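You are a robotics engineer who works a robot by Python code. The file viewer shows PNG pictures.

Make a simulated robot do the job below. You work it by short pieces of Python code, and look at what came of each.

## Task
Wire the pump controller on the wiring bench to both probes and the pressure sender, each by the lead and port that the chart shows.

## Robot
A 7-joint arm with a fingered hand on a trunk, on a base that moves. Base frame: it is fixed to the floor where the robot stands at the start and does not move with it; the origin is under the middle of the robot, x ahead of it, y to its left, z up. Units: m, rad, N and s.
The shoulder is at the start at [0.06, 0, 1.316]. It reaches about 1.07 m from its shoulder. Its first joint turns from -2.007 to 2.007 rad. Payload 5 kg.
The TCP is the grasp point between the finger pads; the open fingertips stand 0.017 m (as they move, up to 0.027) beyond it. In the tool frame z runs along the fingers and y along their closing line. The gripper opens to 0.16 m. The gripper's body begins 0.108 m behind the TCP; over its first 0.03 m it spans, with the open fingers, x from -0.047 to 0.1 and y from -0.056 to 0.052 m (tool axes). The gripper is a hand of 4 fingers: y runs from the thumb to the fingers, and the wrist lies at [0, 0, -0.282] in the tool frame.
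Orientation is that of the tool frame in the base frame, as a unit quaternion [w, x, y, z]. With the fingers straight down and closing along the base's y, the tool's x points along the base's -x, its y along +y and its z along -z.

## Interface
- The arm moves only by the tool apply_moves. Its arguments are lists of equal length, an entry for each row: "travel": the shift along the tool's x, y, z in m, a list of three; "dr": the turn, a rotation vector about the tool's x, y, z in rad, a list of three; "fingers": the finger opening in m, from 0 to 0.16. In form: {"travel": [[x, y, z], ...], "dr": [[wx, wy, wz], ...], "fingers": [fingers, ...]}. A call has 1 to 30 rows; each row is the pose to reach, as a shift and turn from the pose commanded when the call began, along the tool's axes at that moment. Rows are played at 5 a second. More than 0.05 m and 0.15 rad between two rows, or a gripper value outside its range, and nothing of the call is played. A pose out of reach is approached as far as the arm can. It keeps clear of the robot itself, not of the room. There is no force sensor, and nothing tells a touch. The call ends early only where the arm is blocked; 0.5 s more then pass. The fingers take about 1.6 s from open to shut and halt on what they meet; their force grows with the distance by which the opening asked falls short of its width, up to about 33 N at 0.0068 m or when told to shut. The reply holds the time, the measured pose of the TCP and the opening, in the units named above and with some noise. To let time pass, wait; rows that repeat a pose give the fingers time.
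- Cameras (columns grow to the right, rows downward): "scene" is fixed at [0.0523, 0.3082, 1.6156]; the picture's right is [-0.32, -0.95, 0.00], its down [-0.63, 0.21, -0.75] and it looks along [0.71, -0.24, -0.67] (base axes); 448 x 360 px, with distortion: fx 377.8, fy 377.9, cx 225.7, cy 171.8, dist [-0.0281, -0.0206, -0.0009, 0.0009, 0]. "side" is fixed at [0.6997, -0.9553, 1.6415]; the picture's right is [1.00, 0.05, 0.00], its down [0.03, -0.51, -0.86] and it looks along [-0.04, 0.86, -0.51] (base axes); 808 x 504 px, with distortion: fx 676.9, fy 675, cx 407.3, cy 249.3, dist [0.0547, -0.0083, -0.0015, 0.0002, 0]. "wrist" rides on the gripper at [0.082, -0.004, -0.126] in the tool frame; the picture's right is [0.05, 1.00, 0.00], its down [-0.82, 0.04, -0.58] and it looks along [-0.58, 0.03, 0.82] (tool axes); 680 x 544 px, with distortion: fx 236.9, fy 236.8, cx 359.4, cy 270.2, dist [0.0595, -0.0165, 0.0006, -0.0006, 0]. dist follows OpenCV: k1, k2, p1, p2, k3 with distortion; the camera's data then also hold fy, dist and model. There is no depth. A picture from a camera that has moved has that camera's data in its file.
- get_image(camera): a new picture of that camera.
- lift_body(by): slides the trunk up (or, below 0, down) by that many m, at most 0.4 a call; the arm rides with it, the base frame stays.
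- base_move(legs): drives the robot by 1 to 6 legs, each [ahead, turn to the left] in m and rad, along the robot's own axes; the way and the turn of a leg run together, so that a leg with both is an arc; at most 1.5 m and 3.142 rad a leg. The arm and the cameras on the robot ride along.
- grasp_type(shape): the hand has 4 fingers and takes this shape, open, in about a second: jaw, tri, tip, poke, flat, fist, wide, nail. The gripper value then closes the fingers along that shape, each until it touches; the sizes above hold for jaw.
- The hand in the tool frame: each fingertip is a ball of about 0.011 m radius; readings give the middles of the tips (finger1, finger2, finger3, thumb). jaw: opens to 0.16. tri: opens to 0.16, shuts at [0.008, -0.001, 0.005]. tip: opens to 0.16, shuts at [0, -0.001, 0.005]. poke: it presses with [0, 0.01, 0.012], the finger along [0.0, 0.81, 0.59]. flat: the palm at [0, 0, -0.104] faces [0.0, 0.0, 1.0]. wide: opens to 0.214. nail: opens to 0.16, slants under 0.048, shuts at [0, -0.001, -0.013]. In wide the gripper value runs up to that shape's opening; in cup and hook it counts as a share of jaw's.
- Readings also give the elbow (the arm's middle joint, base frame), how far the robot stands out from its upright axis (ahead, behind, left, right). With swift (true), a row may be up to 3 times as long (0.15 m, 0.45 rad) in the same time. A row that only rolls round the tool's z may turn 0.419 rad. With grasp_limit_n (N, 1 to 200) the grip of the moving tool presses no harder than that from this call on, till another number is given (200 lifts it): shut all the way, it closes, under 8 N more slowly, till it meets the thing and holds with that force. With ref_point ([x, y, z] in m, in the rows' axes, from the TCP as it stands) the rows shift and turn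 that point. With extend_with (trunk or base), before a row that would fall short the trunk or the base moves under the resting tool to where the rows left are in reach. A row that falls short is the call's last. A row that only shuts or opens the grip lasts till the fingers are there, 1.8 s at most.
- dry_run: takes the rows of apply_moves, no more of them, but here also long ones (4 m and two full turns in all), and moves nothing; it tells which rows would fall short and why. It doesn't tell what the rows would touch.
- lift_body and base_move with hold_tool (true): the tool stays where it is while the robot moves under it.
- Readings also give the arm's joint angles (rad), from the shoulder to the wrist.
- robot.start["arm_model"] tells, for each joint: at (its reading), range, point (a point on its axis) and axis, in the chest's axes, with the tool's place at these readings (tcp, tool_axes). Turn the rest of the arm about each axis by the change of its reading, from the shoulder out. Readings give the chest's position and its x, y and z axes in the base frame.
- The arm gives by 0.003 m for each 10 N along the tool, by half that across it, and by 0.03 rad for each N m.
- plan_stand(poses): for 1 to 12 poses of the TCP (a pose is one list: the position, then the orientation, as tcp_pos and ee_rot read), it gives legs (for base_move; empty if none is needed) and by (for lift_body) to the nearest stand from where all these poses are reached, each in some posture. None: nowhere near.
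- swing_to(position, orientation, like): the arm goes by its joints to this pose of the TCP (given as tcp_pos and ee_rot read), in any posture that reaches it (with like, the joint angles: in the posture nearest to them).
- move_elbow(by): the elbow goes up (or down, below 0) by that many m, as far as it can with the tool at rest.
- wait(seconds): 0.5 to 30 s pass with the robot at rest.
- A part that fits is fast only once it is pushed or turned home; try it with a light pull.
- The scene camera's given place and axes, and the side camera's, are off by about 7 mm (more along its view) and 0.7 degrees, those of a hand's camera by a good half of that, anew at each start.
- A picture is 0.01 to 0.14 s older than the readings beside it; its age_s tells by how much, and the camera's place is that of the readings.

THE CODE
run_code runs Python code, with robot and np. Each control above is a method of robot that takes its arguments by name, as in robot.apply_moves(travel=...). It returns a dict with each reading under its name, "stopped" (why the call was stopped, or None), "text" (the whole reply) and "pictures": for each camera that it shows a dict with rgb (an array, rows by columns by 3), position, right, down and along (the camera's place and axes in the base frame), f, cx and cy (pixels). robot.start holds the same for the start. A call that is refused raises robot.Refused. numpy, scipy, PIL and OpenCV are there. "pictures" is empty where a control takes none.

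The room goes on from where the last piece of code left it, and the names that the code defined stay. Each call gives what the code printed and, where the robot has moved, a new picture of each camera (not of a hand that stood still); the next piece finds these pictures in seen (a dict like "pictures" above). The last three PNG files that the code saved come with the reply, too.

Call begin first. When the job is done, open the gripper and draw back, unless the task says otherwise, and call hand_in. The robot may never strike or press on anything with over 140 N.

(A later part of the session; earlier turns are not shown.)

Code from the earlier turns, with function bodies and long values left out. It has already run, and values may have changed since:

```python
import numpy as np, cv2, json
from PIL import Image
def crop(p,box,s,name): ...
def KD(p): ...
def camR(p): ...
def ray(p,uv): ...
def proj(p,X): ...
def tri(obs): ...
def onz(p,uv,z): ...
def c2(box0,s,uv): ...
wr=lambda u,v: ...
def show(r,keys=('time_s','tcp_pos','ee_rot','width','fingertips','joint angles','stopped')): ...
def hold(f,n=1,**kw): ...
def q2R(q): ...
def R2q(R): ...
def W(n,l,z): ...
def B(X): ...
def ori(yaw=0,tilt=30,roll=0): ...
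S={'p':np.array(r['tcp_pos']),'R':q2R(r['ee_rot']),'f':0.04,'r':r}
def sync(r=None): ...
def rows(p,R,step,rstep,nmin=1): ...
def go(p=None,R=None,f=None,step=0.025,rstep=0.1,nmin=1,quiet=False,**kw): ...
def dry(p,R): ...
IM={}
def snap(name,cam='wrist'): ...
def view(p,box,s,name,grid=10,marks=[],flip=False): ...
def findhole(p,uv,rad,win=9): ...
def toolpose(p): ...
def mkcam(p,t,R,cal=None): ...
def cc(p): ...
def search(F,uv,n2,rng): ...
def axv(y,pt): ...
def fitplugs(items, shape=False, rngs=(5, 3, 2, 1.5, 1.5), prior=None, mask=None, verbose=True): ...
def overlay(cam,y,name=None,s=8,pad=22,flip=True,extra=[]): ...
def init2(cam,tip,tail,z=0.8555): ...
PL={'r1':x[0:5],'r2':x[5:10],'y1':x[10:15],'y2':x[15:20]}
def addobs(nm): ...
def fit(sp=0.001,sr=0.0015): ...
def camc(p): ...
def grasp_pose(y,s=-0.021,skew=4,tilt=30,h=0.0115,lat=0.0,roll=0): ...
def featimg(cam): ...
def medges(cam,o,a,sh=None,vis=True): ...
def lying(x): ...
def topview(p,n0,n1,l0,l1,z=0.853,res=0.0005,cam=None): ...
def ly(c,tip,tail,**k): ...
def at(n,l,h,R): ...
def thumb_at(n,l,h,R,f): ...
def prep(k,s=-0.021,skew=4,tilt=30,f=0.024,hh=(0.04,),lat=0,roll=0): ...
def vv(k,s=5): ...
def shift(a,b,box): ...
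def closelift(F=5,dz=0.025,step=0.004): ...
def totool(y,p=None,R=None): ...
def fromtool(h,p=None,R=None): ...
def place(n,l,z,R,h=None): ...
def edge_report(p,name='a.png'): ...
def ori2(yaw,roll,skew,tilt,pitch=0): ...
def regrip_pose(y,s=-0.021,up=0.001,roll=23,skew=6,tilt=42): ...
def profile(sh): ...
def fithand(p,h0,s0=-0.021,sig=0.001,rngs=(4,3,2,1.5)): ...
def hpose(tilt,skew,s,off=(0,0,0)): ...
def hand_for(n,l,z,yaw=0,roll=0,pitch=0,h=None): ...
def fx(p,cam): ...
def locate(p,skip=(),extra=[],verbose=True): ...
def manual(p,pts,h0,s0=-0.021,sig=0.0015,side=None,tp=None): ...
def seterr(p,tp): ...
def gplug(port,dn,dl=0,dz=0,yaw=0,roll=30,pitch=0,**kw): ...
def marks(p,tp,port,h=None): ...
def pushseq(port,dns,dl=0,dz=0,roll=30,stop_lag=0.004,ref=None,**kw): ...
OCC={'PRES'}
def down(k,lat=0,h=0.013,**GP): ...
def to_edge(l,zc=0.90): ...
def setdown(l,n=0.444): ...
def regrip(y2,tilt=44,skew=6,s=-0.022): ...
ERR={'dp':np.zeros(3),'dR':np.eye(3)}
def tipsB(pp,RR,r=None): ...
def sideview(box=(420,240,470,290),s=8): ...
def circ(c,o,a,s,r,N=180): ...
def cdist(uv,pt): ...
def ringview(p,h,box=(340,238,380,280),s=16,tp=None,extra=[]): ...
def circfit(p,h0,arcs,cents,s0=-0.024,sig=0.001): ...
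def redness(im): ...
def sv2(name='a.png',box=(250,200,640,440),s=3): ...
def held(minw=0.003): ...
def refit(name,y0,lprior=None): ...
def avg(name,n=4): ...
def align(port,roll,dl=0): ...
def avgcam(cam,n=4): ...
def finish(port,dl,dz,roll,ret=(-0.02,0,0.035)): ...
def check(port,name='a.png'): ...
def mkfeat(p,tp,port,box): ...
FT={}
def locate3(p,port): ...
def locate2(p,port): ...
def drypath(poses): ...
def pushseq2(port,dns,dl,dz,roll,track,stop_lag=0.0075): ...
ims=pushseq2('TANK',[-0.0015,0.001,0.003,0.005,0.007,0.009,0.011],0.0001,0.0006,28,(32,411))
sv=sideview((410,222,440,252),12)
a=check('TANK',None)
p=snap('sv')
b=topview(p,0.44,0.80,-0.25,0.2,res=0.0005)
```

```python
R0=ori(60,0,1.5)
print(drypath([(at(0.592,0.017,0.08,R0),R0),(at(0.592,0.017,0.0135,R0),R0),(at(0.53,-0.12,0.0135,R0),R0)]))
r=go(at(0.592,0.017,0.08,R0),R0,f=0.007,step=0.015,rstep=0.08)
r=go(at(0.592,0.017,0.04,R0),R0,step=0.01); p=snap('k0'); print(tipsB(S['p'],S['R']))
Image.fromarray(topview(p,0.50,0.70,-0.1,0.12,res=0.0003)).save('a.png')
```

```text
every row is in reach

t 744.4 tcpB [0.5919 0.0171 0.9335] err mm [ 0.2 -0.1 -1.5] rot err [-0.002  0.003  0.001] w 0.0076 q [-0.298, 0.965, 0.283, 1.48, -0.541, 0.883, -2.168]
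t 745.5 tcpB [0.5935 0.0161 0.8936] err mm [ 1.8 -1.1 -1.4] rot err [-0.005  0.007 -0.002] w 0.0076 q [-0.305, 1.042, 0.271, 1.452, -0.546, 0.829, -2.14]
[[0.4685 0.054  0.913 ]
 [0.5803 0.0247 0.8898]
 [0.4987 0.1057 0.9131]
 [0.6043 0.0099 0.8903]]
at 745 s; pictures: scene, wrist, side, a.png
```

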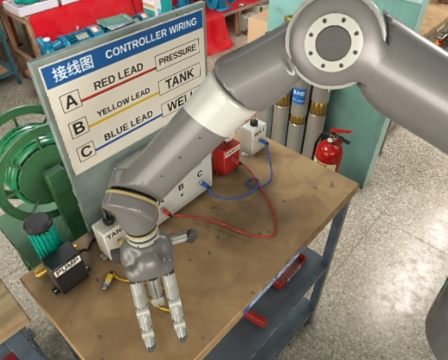

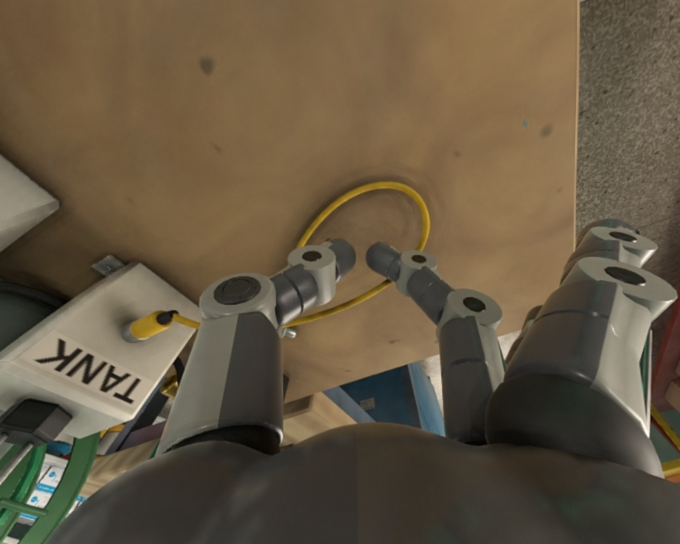

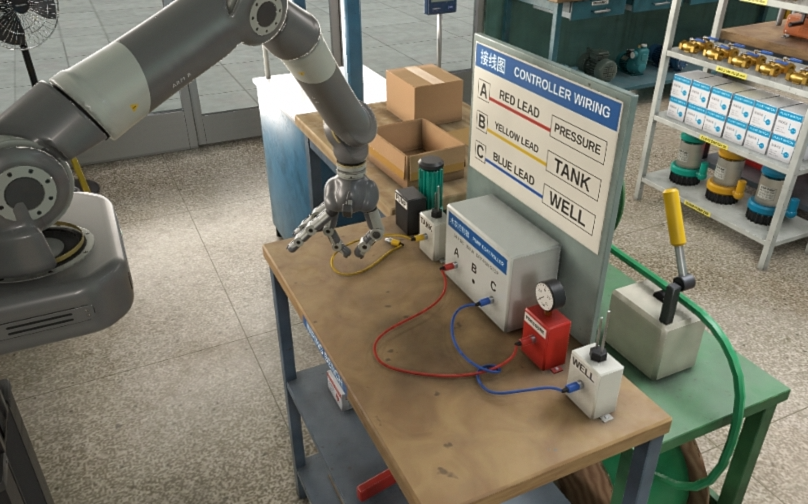

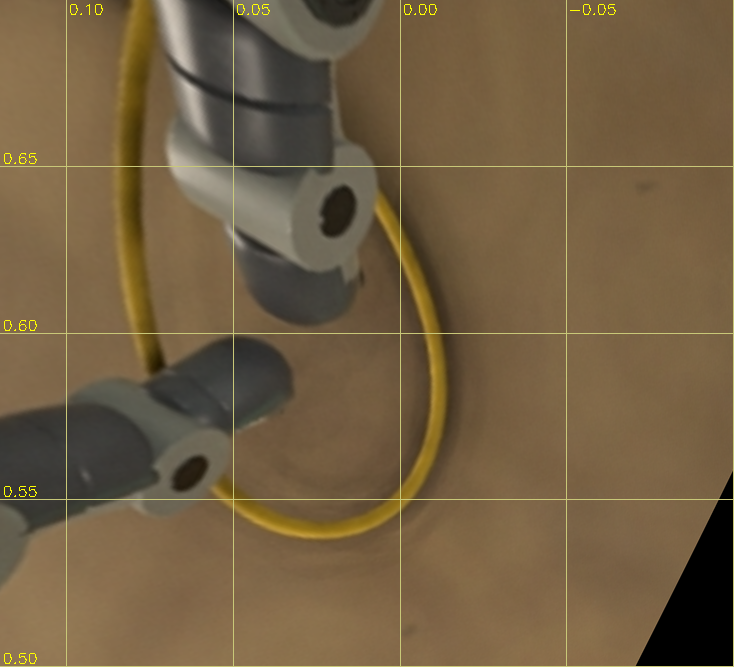

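```python
r=go(at(0.592,0.014,0.0145,R0),R0,step=0.005)
ims=[]
for n_,l_ in [(0.575,-0.04),(0.555,-0.10)]:
    r=go(at(n_,l_,0.0145,R0),R0,step=0.004)
    sc=robot.get_image(camera='scene')['pictures']['scene']; ims.append(np.hstack([sv2(None,(270,190,490,360),3),view(sc,(60,190,280,360),3,None,grid=0)]))
Image.fromarray(np.vstack(ims)).save('a.png')
```

```text
t 746.9 tcpB [0.5932 0.0136 0.8695] err mm [ 1.5 -0.6 -0. ] rot err [-0.005  0.007 -0.002] w 0.0077 q [-0.305, 1.087, 0.264, 1.436, -0.548, 0.792, -2.128]
t 750.2 tcpB [ 0.5751 -0.0408  0.8695] err mm [ 0.4 -1.  -0. ] rot err [-0.002 -0.003  0.   ] w 0.0085 q [-0.223, 1.019, 0.26, 1.6, -0.548, 0.679, -2.122]
t 753.6 tcpB [ 0.556  -0.1001  0.8697] err mm [ 1.3 -0.3  0.2] rot err [-0.002 -0.003  0.   ] w 0.008 q [-0.127, 0.96, 0.255, 1.749, -0.555, 0.579, -2.136]
at 754 s; pictures: scene, wrist, side, a.png
```

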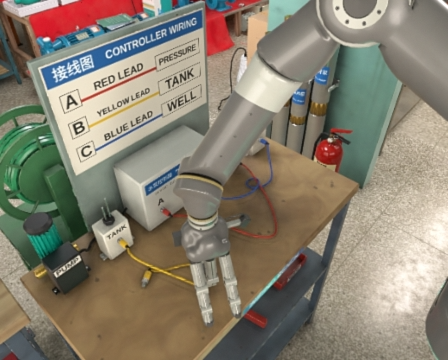

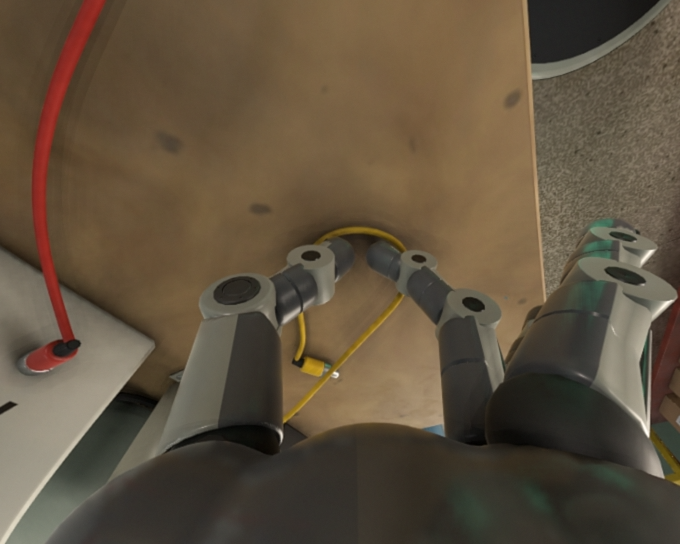

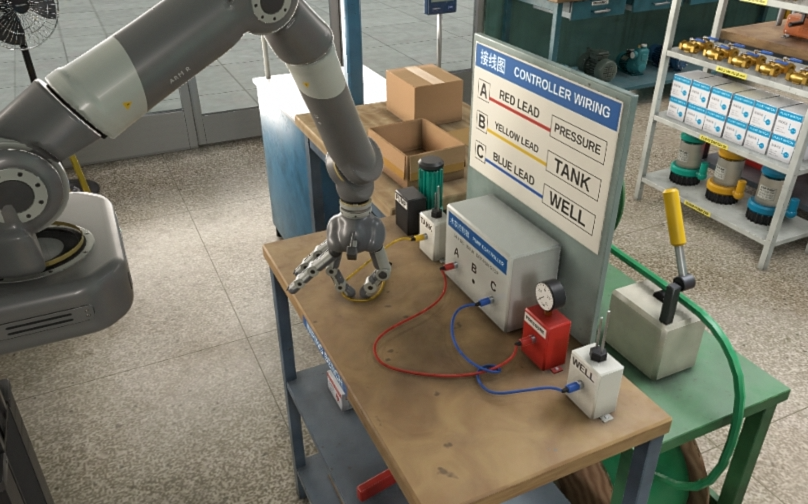

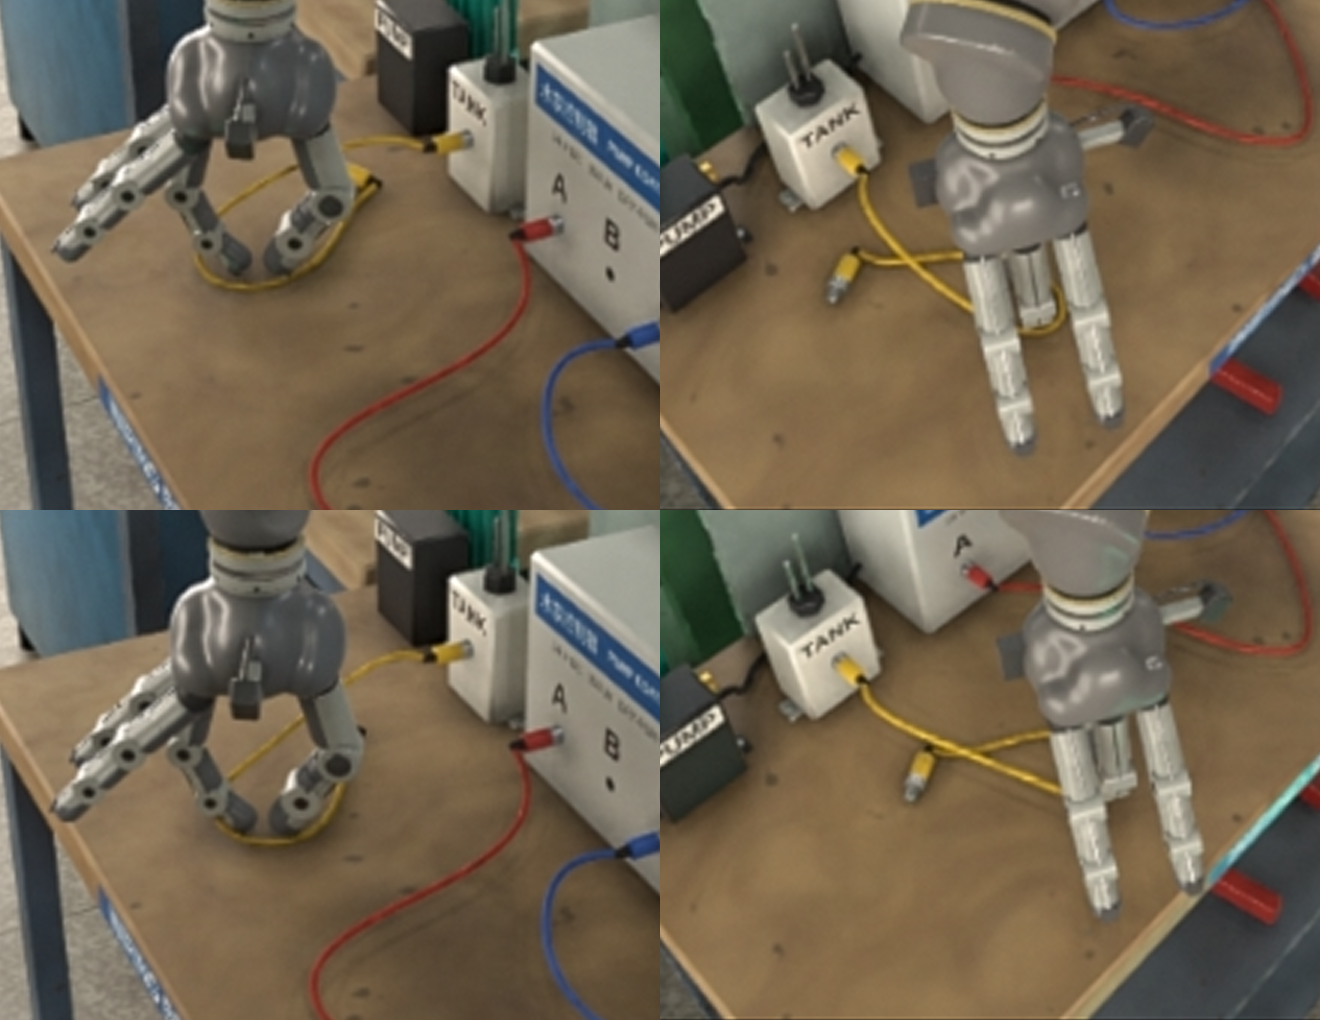

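```python
ims=[]
for n_,l_ in [(0.545,-0.135),(0.535,-0.165)]:
    r=go(at(n_,l_,0.0145,R0),R0,step=0.004)
    sc=robot.get_image(camera='scene')['pictures']['scene']; ims.append(np.hstack([sv2(None,(270,190,490,360),3),view(sc,(60,190,280,360),3,None,grid=0)]))
Image.fromarray(np.vstack(ims)).save('a.png')
```

```text
t 756.5 tcpB [ 0.546  -0.1346  0.8693] err mm [ 1.3  0.2 -0.2] rot err [-0.    -0.002 -0.002] w 0.0056 q [-0.066, 0.934, 0.251, 1.815, -0.562, 0.534, -2.155]
t 759.1 tcpB [ 0.5368 -0.1634  0.8693] err mm [ 2.1  1.4 -0.2] rot err [ 0.003 -0.006 -0.002] w 0.0081 q [-0.01, 0.915, 0.251, 1.868, -0.569, 0.494, -2.175]
at 759 s; pictures: scene, wrist, side, a.png
```

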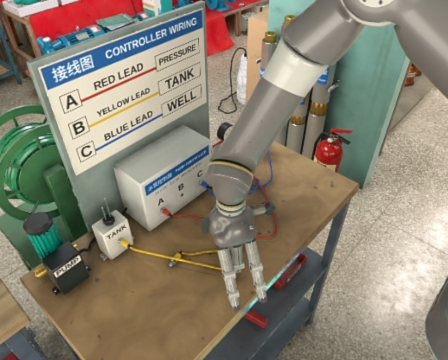

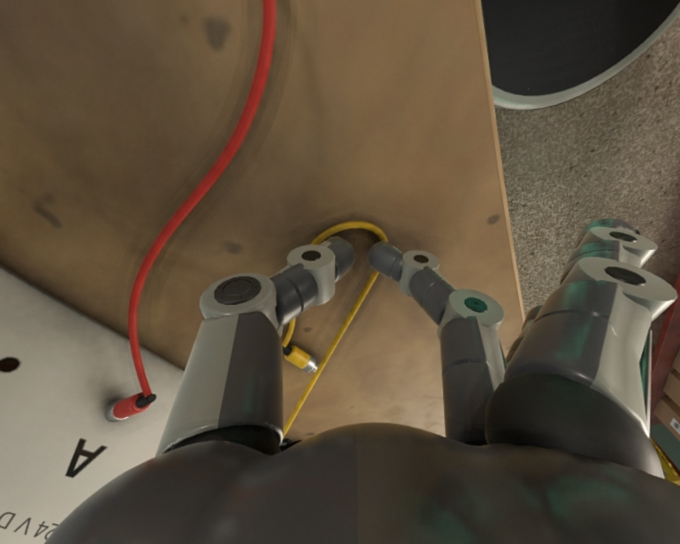

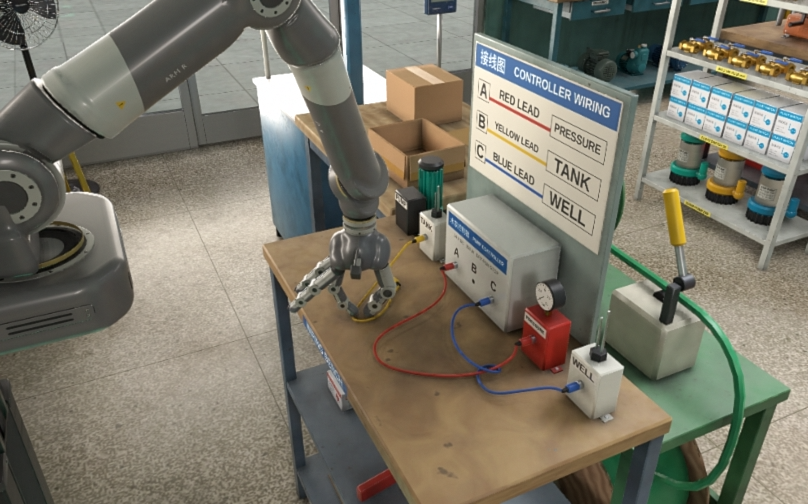

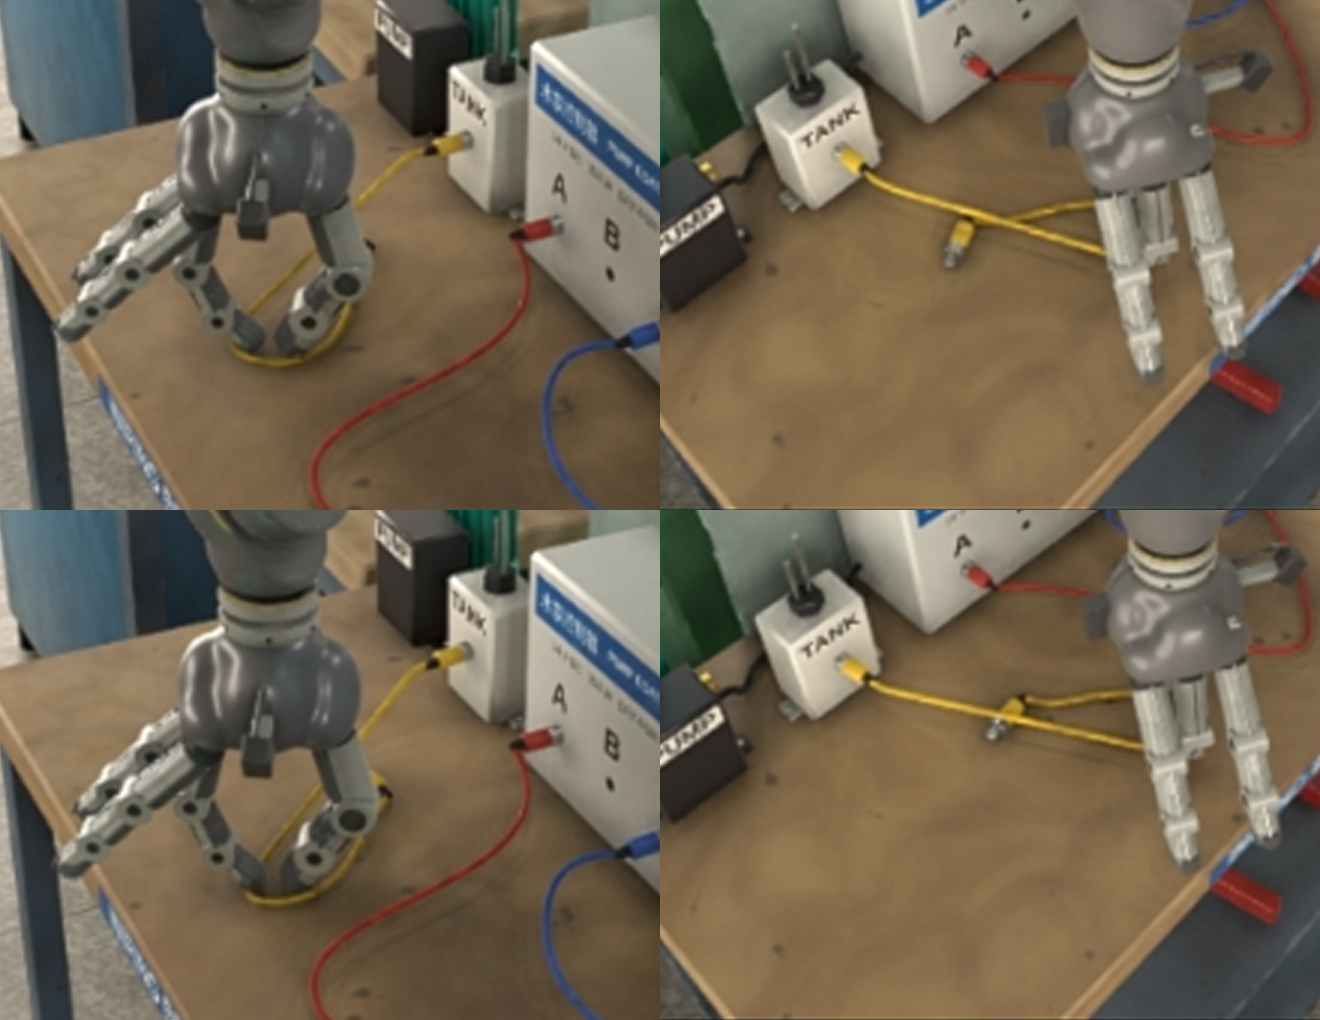

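```python
r=go(at(0.53,-0.12,0.0145,R0),R0,step=0.004)
r=go(at(0.52,-0.06,0.0145,R0),R0,step=0.004)
sc=robot.get_image(camera='scene')['pictures']['scene']; a=np.hstack([sv2(None,(270,190,490,360),3),view(sc,(60,190,280,360),3,None,grid=0)])
r=go(at(0.52,-0.06,0.06,R0),R0,step=0.006)
r=go(W(0.60,-0.12,1.0),ori(30,0),f=0.021,step=0.015,rstep=0.08)
p=snap('sv'); Image.fromarray(topview(p,0.42,0.78,-0.30,0.15,res=0.0005)).save('a.png'); Image.fromarray(a).save('b.png')
```

```text
t 764.9 tcpB [ 0.5297 -0.1214  0.8689] err mm [-0.  -1.6 -0.6] rot err [-0.003  0.001 -0.002] w 0.007 q [-0.108, 0.916, 0.236, 1.85, -0.541, 0.511, -2.124]
t 768.6 tcpB [ 0.5199 -0.0632  0.8689] err mm [ 0.2 -3.3 -0.6] rot err [-0.005  0.     0.001] w 0.0081 q [-0.225, 0.932, 0.237, 1.813, -0.536, 0.534, -2.03]
t 771.1 tcpB [ 0.5214 -0.0617  0.9141] err mm [ 1.7 -1.9 -0.9] rot err [-0.003  0.001 -0.002] w 0.0075 q [-0.195, 0.838, 0.276, 1.847, -0.534, 0.609, -2.066]
t 773.3 tcpB [ 0.6018 -0.1215  0.9988] err mm [ 1.8 -1.5 -1.2] rot err [ 0.002  0.    -0.003] w 0.0203 q [-0.145, 0.74, 0.176, 1.691, -0.396, 0.843, -1.916]
at 773 s; pictures: scene, wrist, side, a.png, b.png
```

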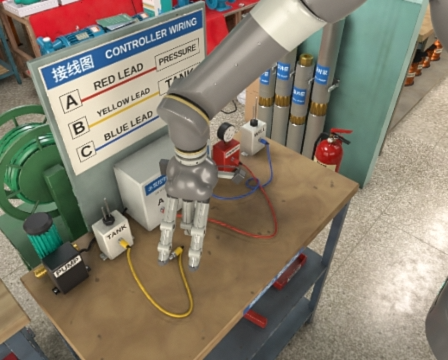

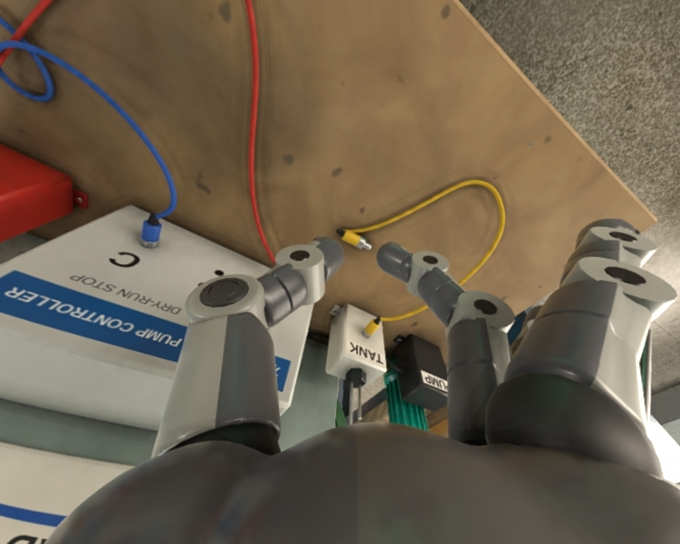

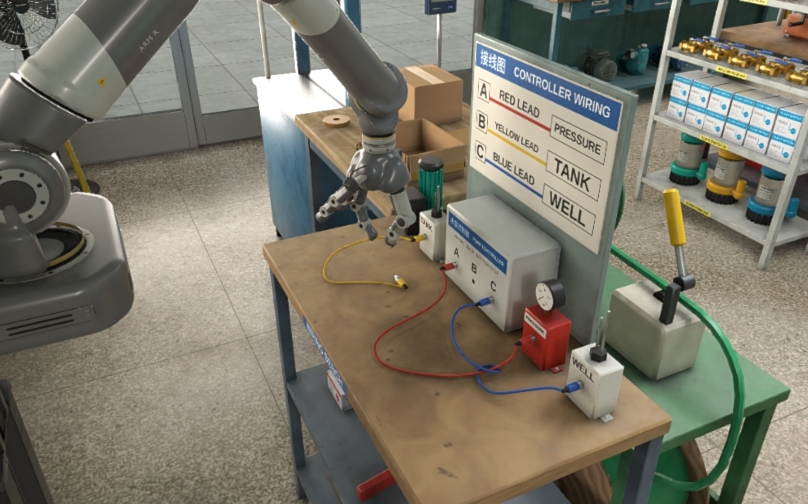

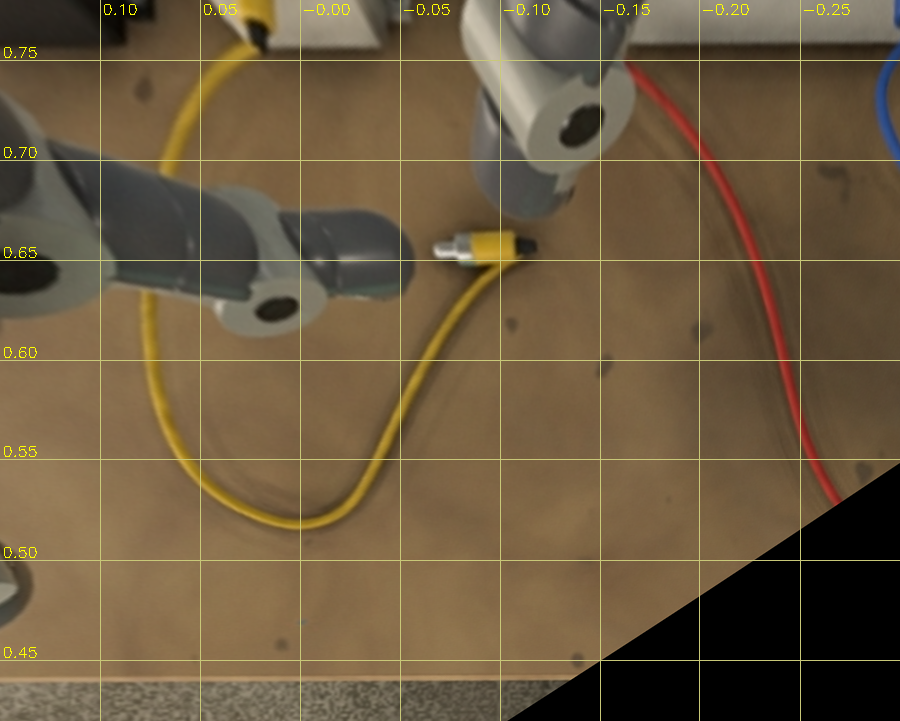

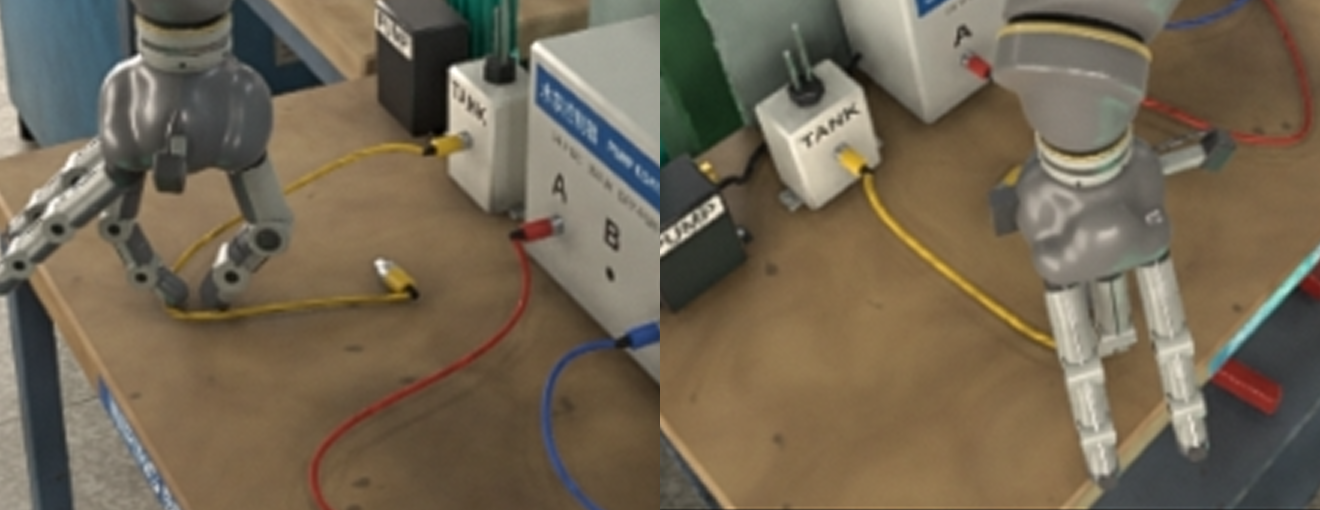

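```python
c=camc(IM['sv']); PL['y1']=ly(c,(372,248),(337,231)); print(PL['y1'],np.degrees(PL['y1'][3]))
sk=80-np.degrees(PL['y1'][3])
GP3=dict(s=-0.001,skew=sk,tilt=0,roll=1.5)
print(drypath([grasp_pose(PL['y1'],h=h_,lat=0,**GP3) for h_ in (0.08,0.045,0.013)]))
pg,Rg=grasp_pose(PL['y1'],h=0.09,lat=0,**GP3); r=go(pg,Rg,f=0.021,step=0.015,rstep=0.08)
prep('y1',f=0.021,hh=(0.05,0.028),**GP3); print(totool(PL['y1']),S['r']['joint angles']); print(tipsB(S['p'],S['R']))
view(IM['pre'],(290,180,430,320),5,'a.png',flip=True,grid=0);
```

```text
len 0.050718114530788116
median res px 0.176 n 141
[ 0.6536 -0.0804  0.857   1.6154 -0.0012] 92.55408904262404
every row is in reach

t 775.9 tcpB [ 0.6536 -0.083   0.9442] err mm [ 0.3 -1.6 -0.8] rot err [-0.004  0.006 -0.001] w 0.0203 q [-0.087, 1.0, 0.349, 1.391, -0.646, 0.988, -2.69]
median res px 0.131 n 137
y1 [ 0.6549 -0.0802  0.857   1.6274 -0.001 ] 93.24032342330977
median res px 0.162 n 137
y1 [ 0.6536 -0.0799  0.8571  1.6209 -0.0013] 92.87147563332013
(array([-0.0011,  0.0004,  0.0259]), array([-0.9775,  0.211 ,  0.0069])) [-0.099, 1.115, 0.333, 1.346, -0.658, 0.901, -2.66]
[[ 0.5263 -0.0902  0.901 ]
 [ 0.6335 -0.0779  0.8771]
 [ 0.5363 -0.0311  0.9011]
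 [ 0.6775 -0.0851  0.879 ]]
at 777 s; pictures: scene, wrist, side, a.png
```

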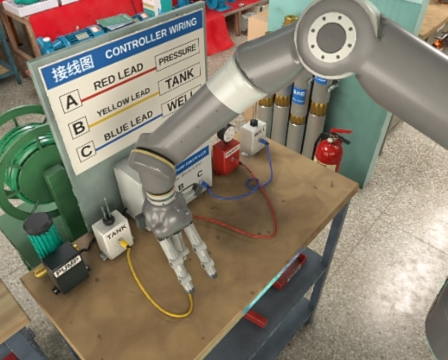

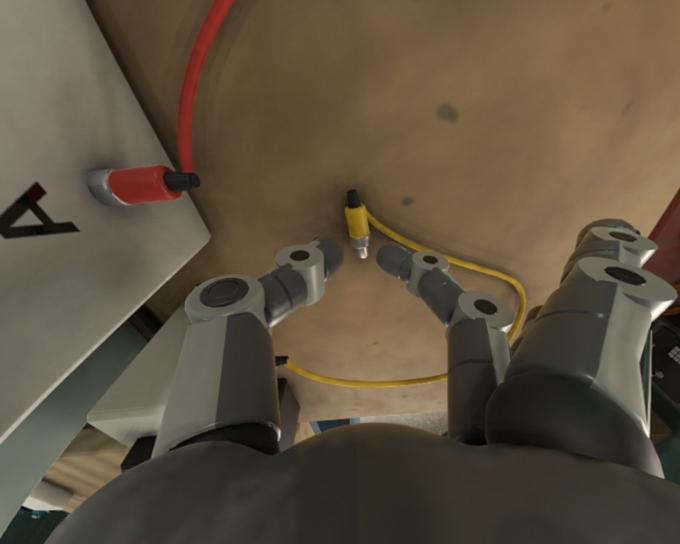

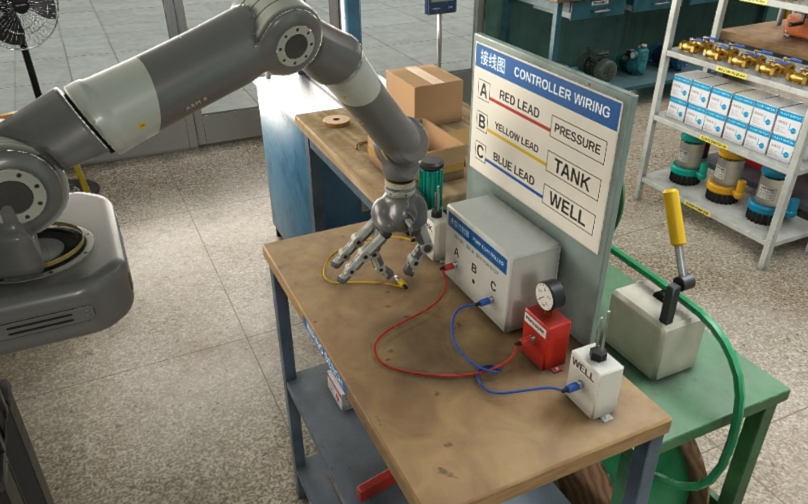

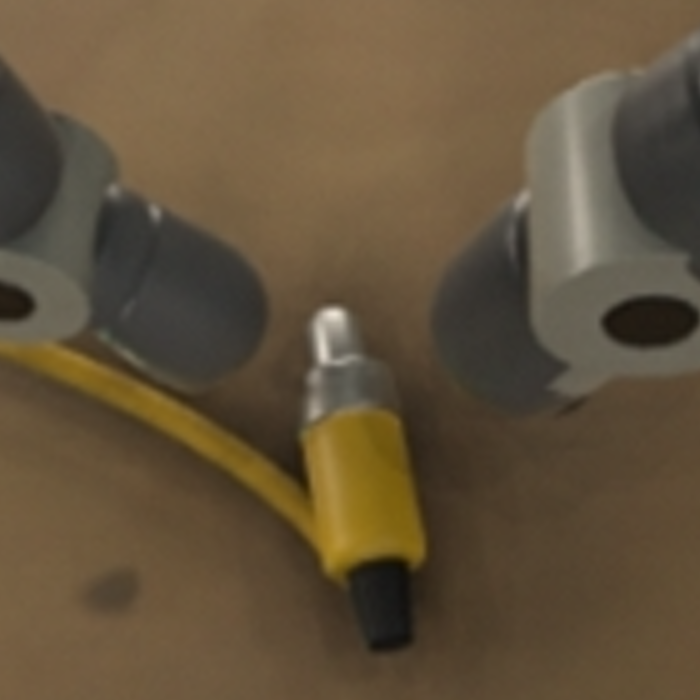

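```python
GP3['s']=0.012
pg,Rg=grasp_pose(PL['y1'],h=0.028,lat=0,**GP3); r=go(pg,Rg,step=0.006,quiet=True)
pg,Rg=grasp_pose(PL['y1'],h=0.014,lat=0,**GP3); r=go(pg,Rg,step=0.005); p=snap('k0')
GP3['s']=-0.005
pg,Rg=grasp_pose(PL['y1'],h=0.014,lat=0,**GP3); r=go(pg,Rg,step=0.002); p=snap('k1')
y,a=refit('k1',PL['y1'])
Image.fromarray(np.hstack([view(IM[k],(290,180,430,320),3.4,None,flip=True,grid=0)[:475] for k in('k0','k1')]+[a])).save('a.png')
```

```text
t 779.2 tcpB [ 0.6535 -0.0687  0.8702] err mm [ 0.8 -0.9  1.2] rot err [-0.004 -0.003 -0.003] w 0.0204 q [-0.124, 1.143, 0.328, 1.326, -0.66, 0.887, -2.625]
t 781.2 tcpB [ 0.6554 -0.0849  0.8687] err mm [ 1.9 -0.1 -0.3] rot err [-0.001 -0.006  0.001] w 0.021 q [-0.098, 1.133, 0.33, 1.349, -0.66, 0.873, -2.641]
median res px 0.197 n 129
[ 0.6543 -0.0837  0.857   1.6048 -0.0049] 91.9 (array([-0.0012, -0.0009,  0.012 ]), array([-0.9795,  0.2014,  0.0102]))
at 781 s; pictures: scene, wrist, side, a.png
```

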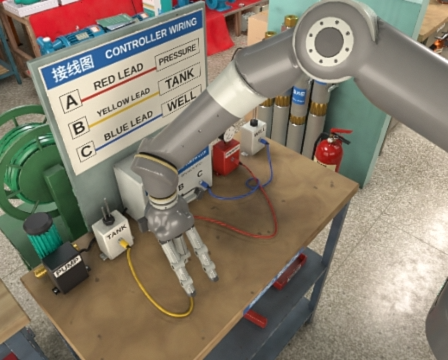

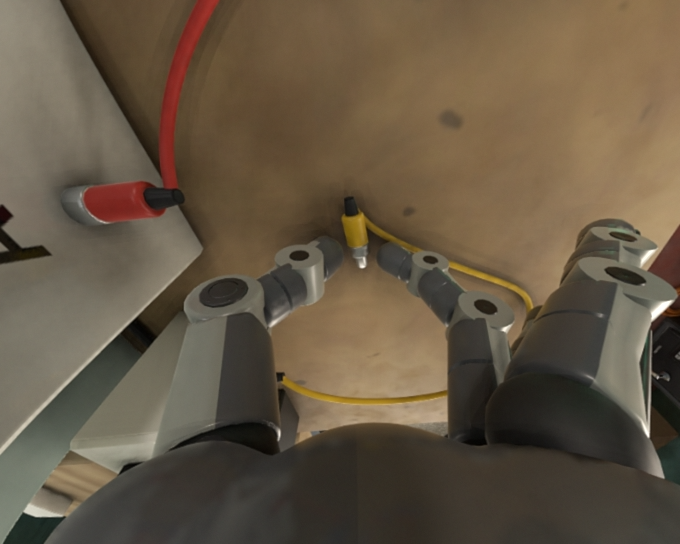

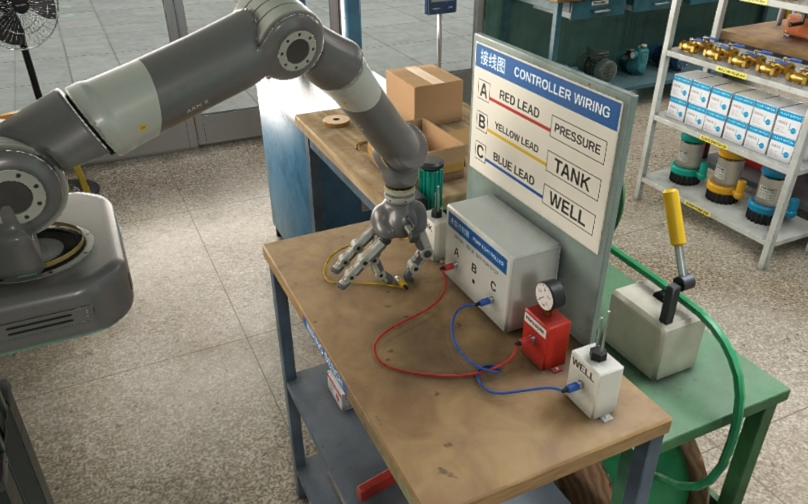

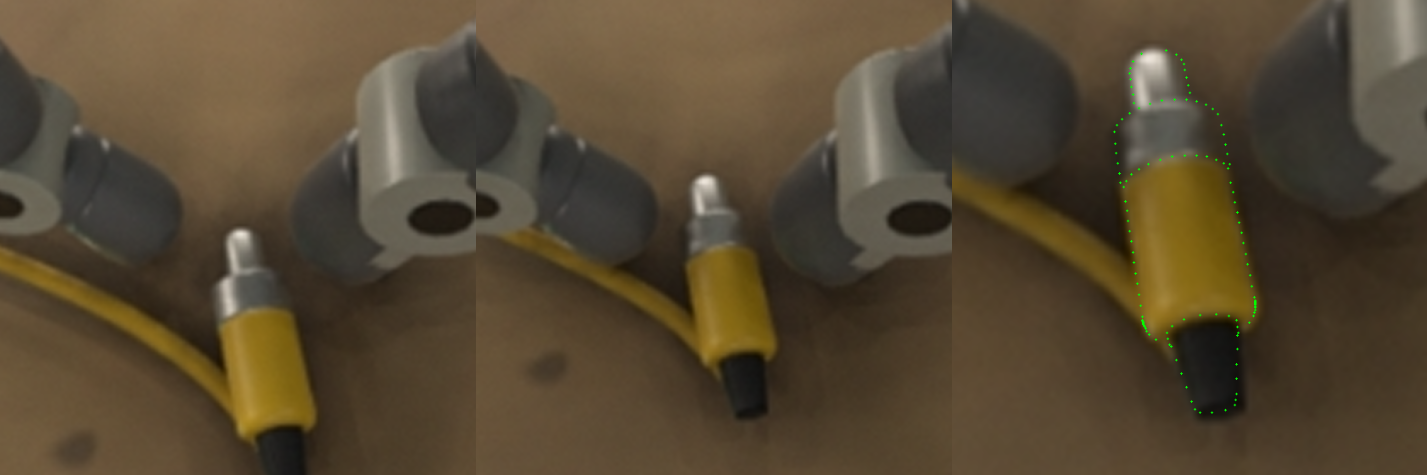

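```python
PL['y1']=y; GP3=dict(s=-0.001,skew=-4,tilt=0,roll=1.5)
pg,Rg=grasp_pose(PL['y1'],h=0.0137,lat=0,**GP3); r=go(pg,Rg,f=0.0155,step=0.002,rstep=0.04,nmin=3)
GP3['s']=-0.007
pg,Rg=grasp_pose(PL['y1'],h=0.0135,lat=0,**GP3); r=go(pg,Rg,step=0.002)
y,a=refit('k0',PL['y1']); h=totool(y)
if h[0][0]<-0.003:
    r=closelift(5,0.002); p=snap('k1')
    y=fitplugs([([camc(p)],y)],prior=lambda x:np.repeat((x[2]-0.858)/0.001,3),rngs=(3,2,1.5)); HP=totool(y); print(y,HP)
Image.fromarray(np.hstack([view(IM[k],(290,180,430,320),3.4,None,flip=True,grid=0)[:475] for k in('k0','k1')]+[a])).save('a.png')
```

```text
t 782.5 tcpB [ 0.6544 -0.0857  0.8692] err mm [ 0.4 -1.   0.5] rot err [-0.004 -0.    -0.001] w 0.0147 q [-0.087, 1.141, 0.349, 1.342, -0.698, 0.892, -2.761]
t 783.8 tcpB [ 0.6563 -0.0912  0.8692] err mm [ 2.1 -0.5  0.7] rot err [-0.003 -0.002  0.002] w 0.0111 q [-0.079, 1.14, 0.349, 1.347, -0.698, 0.887, -2.766]
median res px 0.154 n 125
[ 0.6549 -0.0879  0.8569  1.5856 -0.0057] 90.9 (array([-0.0028, -0.0009,  0.0115]), array([-0.9987,  0.0505,  0.0071]))
at 784 s; pictures: scene, wrist, side, a.png
```

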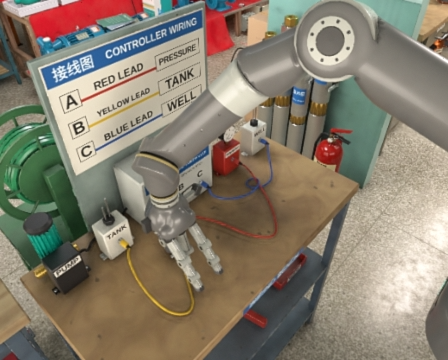

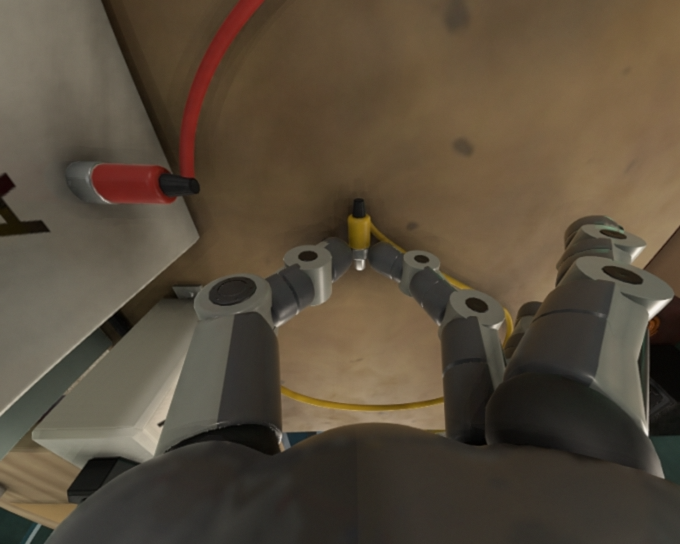

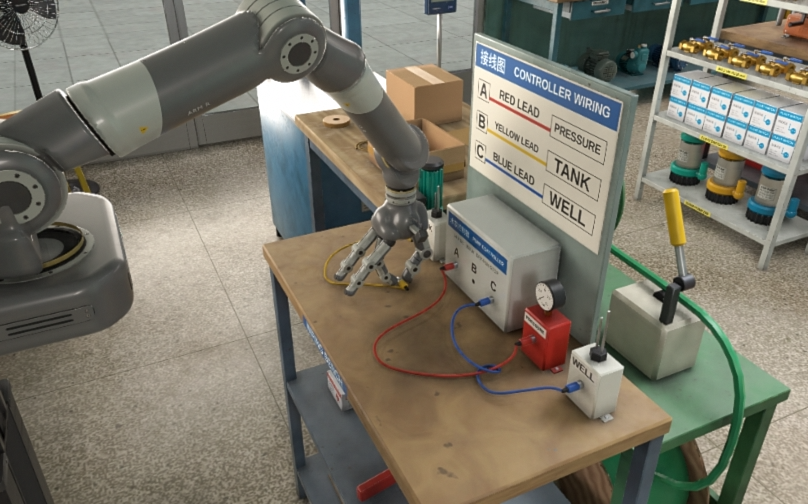

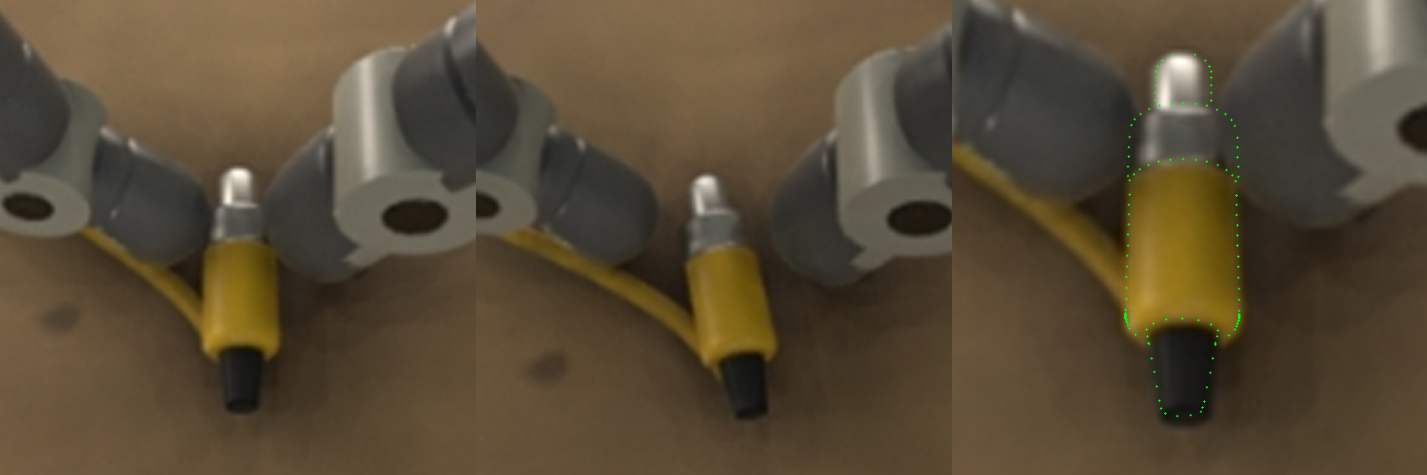

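```python
r=closelift(5,0.0015); p=snap('k1')
y=fitplugs([([camc(p)],y)],prior=lambda x:np.repeat((x[2]-0.858)/0.001,3),rngs=(3,2,1.5)); HP=totool(y); print(y,HP)
held(0.005)
HP=(np.array([HP[0][0],-0.001,0.0113]),np.array([-1.,0.0,0.0]))
ims=[vv('k1')]
for n_,l_,yw in [(0.645,-0.10,55),(0.625,-0.125,10)]:
    R1=ori(yw,0,1.5); r=go(place(n_,l_,0.8588,R1),R1,step=0.004,rstep=0.05); p=snap('k0'); ims.append(vv('k0')); held(0.004)
Image.fromarray(np.hstack(ims)).save('a.png')
```

```text
None 0.01 [[0.0302, 0.1083, -0.002], [-0.0009, 0.015, 0.0057], [-0.0301, 0.1121, -0.0037], [0.0009, -0.0171, 0.0036]] [ 0.001  -0.0004 -0.0009]
median res px 0.155 n 126
[ 0.6549 -0.0887  0.8579  1.5836 -0.0299] (array([-0.002, -0.001,  0.012]), array([-0.9984,  0.0478,  0.0312]))
t 787.7 tcpB [ 0.6443 -0.1027  0.8686] err mm [ 1.  -1.5 -1.5] rot err [-0.004 -0.    -0.003] w 0.0095 q [-0.11, 1.091, 0.257, 1.419, -0.546, 0.806, -2.253]
t 791.2 tcpB [ 0.6228 -0.1262  0.8704] err mm [-0.1 -1.5  0.3] rot err [ 0.001 -0.003  0.001] w 0.0096 q [-0.178, 1.018, 0.098, 1.553, -0.276, 0.665, -1.611]
at 791 s; pictures: scene, wrist, side, a.png
```

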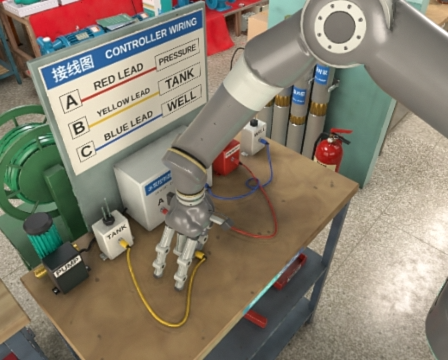

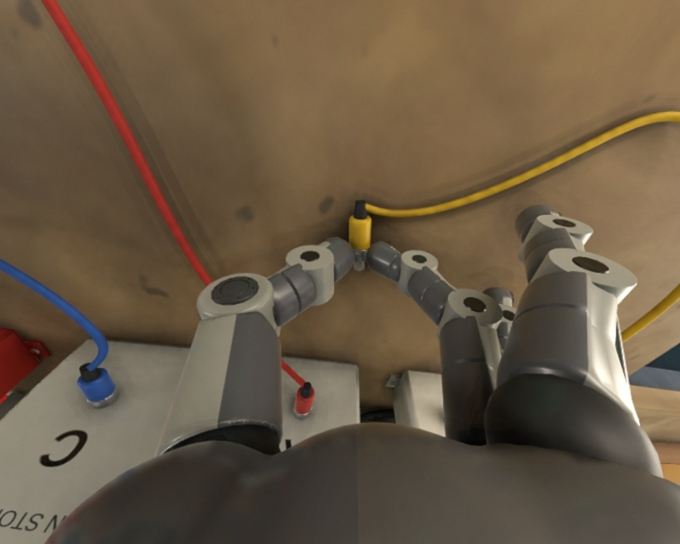

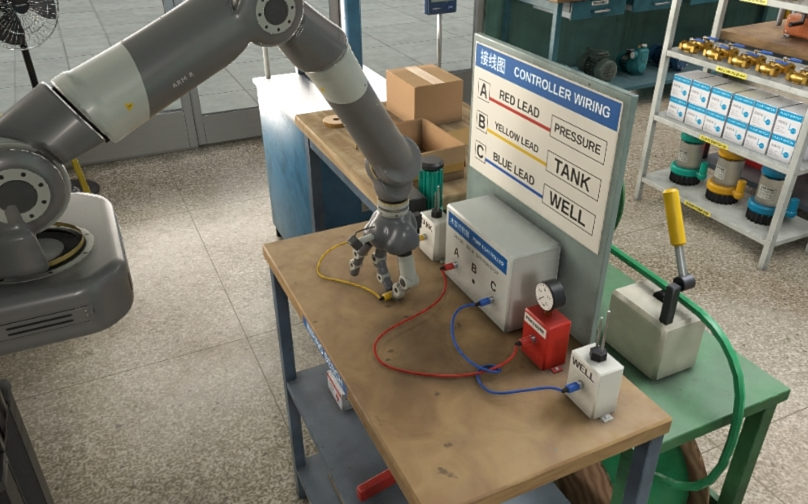

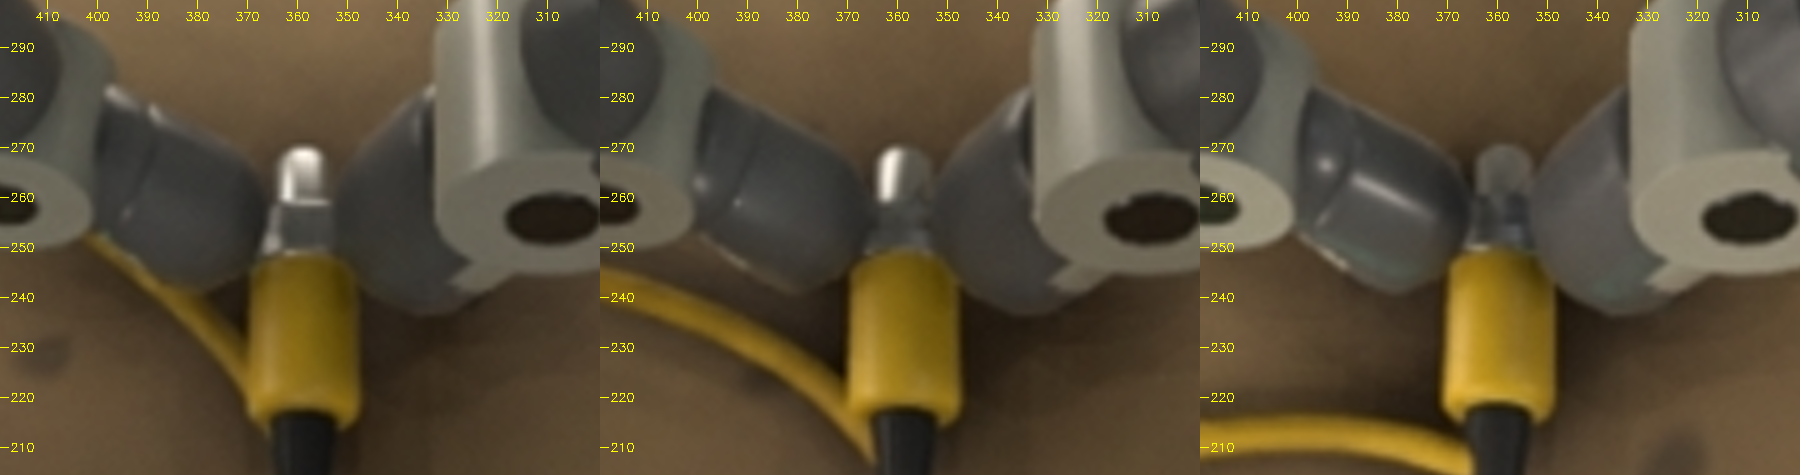

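```python
for n_,l_,yw in [(0.585,-0.135,-30),(0.545,-0.145,-65),(0.515,-0.15,-90)]:
    R1=ori(yw,0,1.5); r=go(place(n_,l_,0.8588,R1),R1,step=0.004,rstep=0.05); held(0.004)
p=snap('k0'); y=fromtool(HP)
r=go(S['p']+[0,0,-0.001],quiet=True)
r=go(f=0.021,nmin=4); r=go(nmin=3,quiet=True)
y,a=refit('k1',np.r_[y[:2],0.857,y[3],0]); PL['y1']=y
Image.fromarray(np.hstack([vv('k0'),vv('k1'),a])).save('a.png')
```

```text
t 794.4 tcpB [ 0.584  -0.1348  0.8696] err mm [ 0.3 -1.4 -0.5] rot err [-0.003 -0.005  0.001] w 0.0095 q [-0.291, 0.946, -0.045, 1.723, -0.014, 0.525, -1.037]
t 797.4 tcpB [ 0.5465 -0.1442  0.8704] err mm [ 1.7 -1.3  0.3] rot err [ 0.001 -0.004 -0.002] w 0.009 q [-0.405, 0.904, -0.171, 1.866, 0.274, 0.431, -0.611]
t 799.4 tcpB [ 0.5174 -0.1493  0.8702] err mm [ 1.7 -1.3  0.1] rot err [-0.004 -0.006  0.001] w 0.0095 q [-0.487, 0.881, -0.244, 1.96, 0.464, 0.384, -0.311]
t 801.4 tcpB [ 0.5156 -0.1492  0.869 ] err mm [-0.1 -1.2 -0.1] rot err [-0.004 -0.002  0.004] w 0.0221 q [-0.485, 0.885, -0.243, 1.958, 0.461, 0.387, -0.312]
median res px 0.11 n 133
[ 0.5155 -0.1525  0.8568 -1.5763 -0.0027] -90.3 (array([-0.0045, -0.0005,  0.0123]), array([-1.    , -0.0055,  0.0025]))
at 802 s; pictures: scene, wrist, side, a.png
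```

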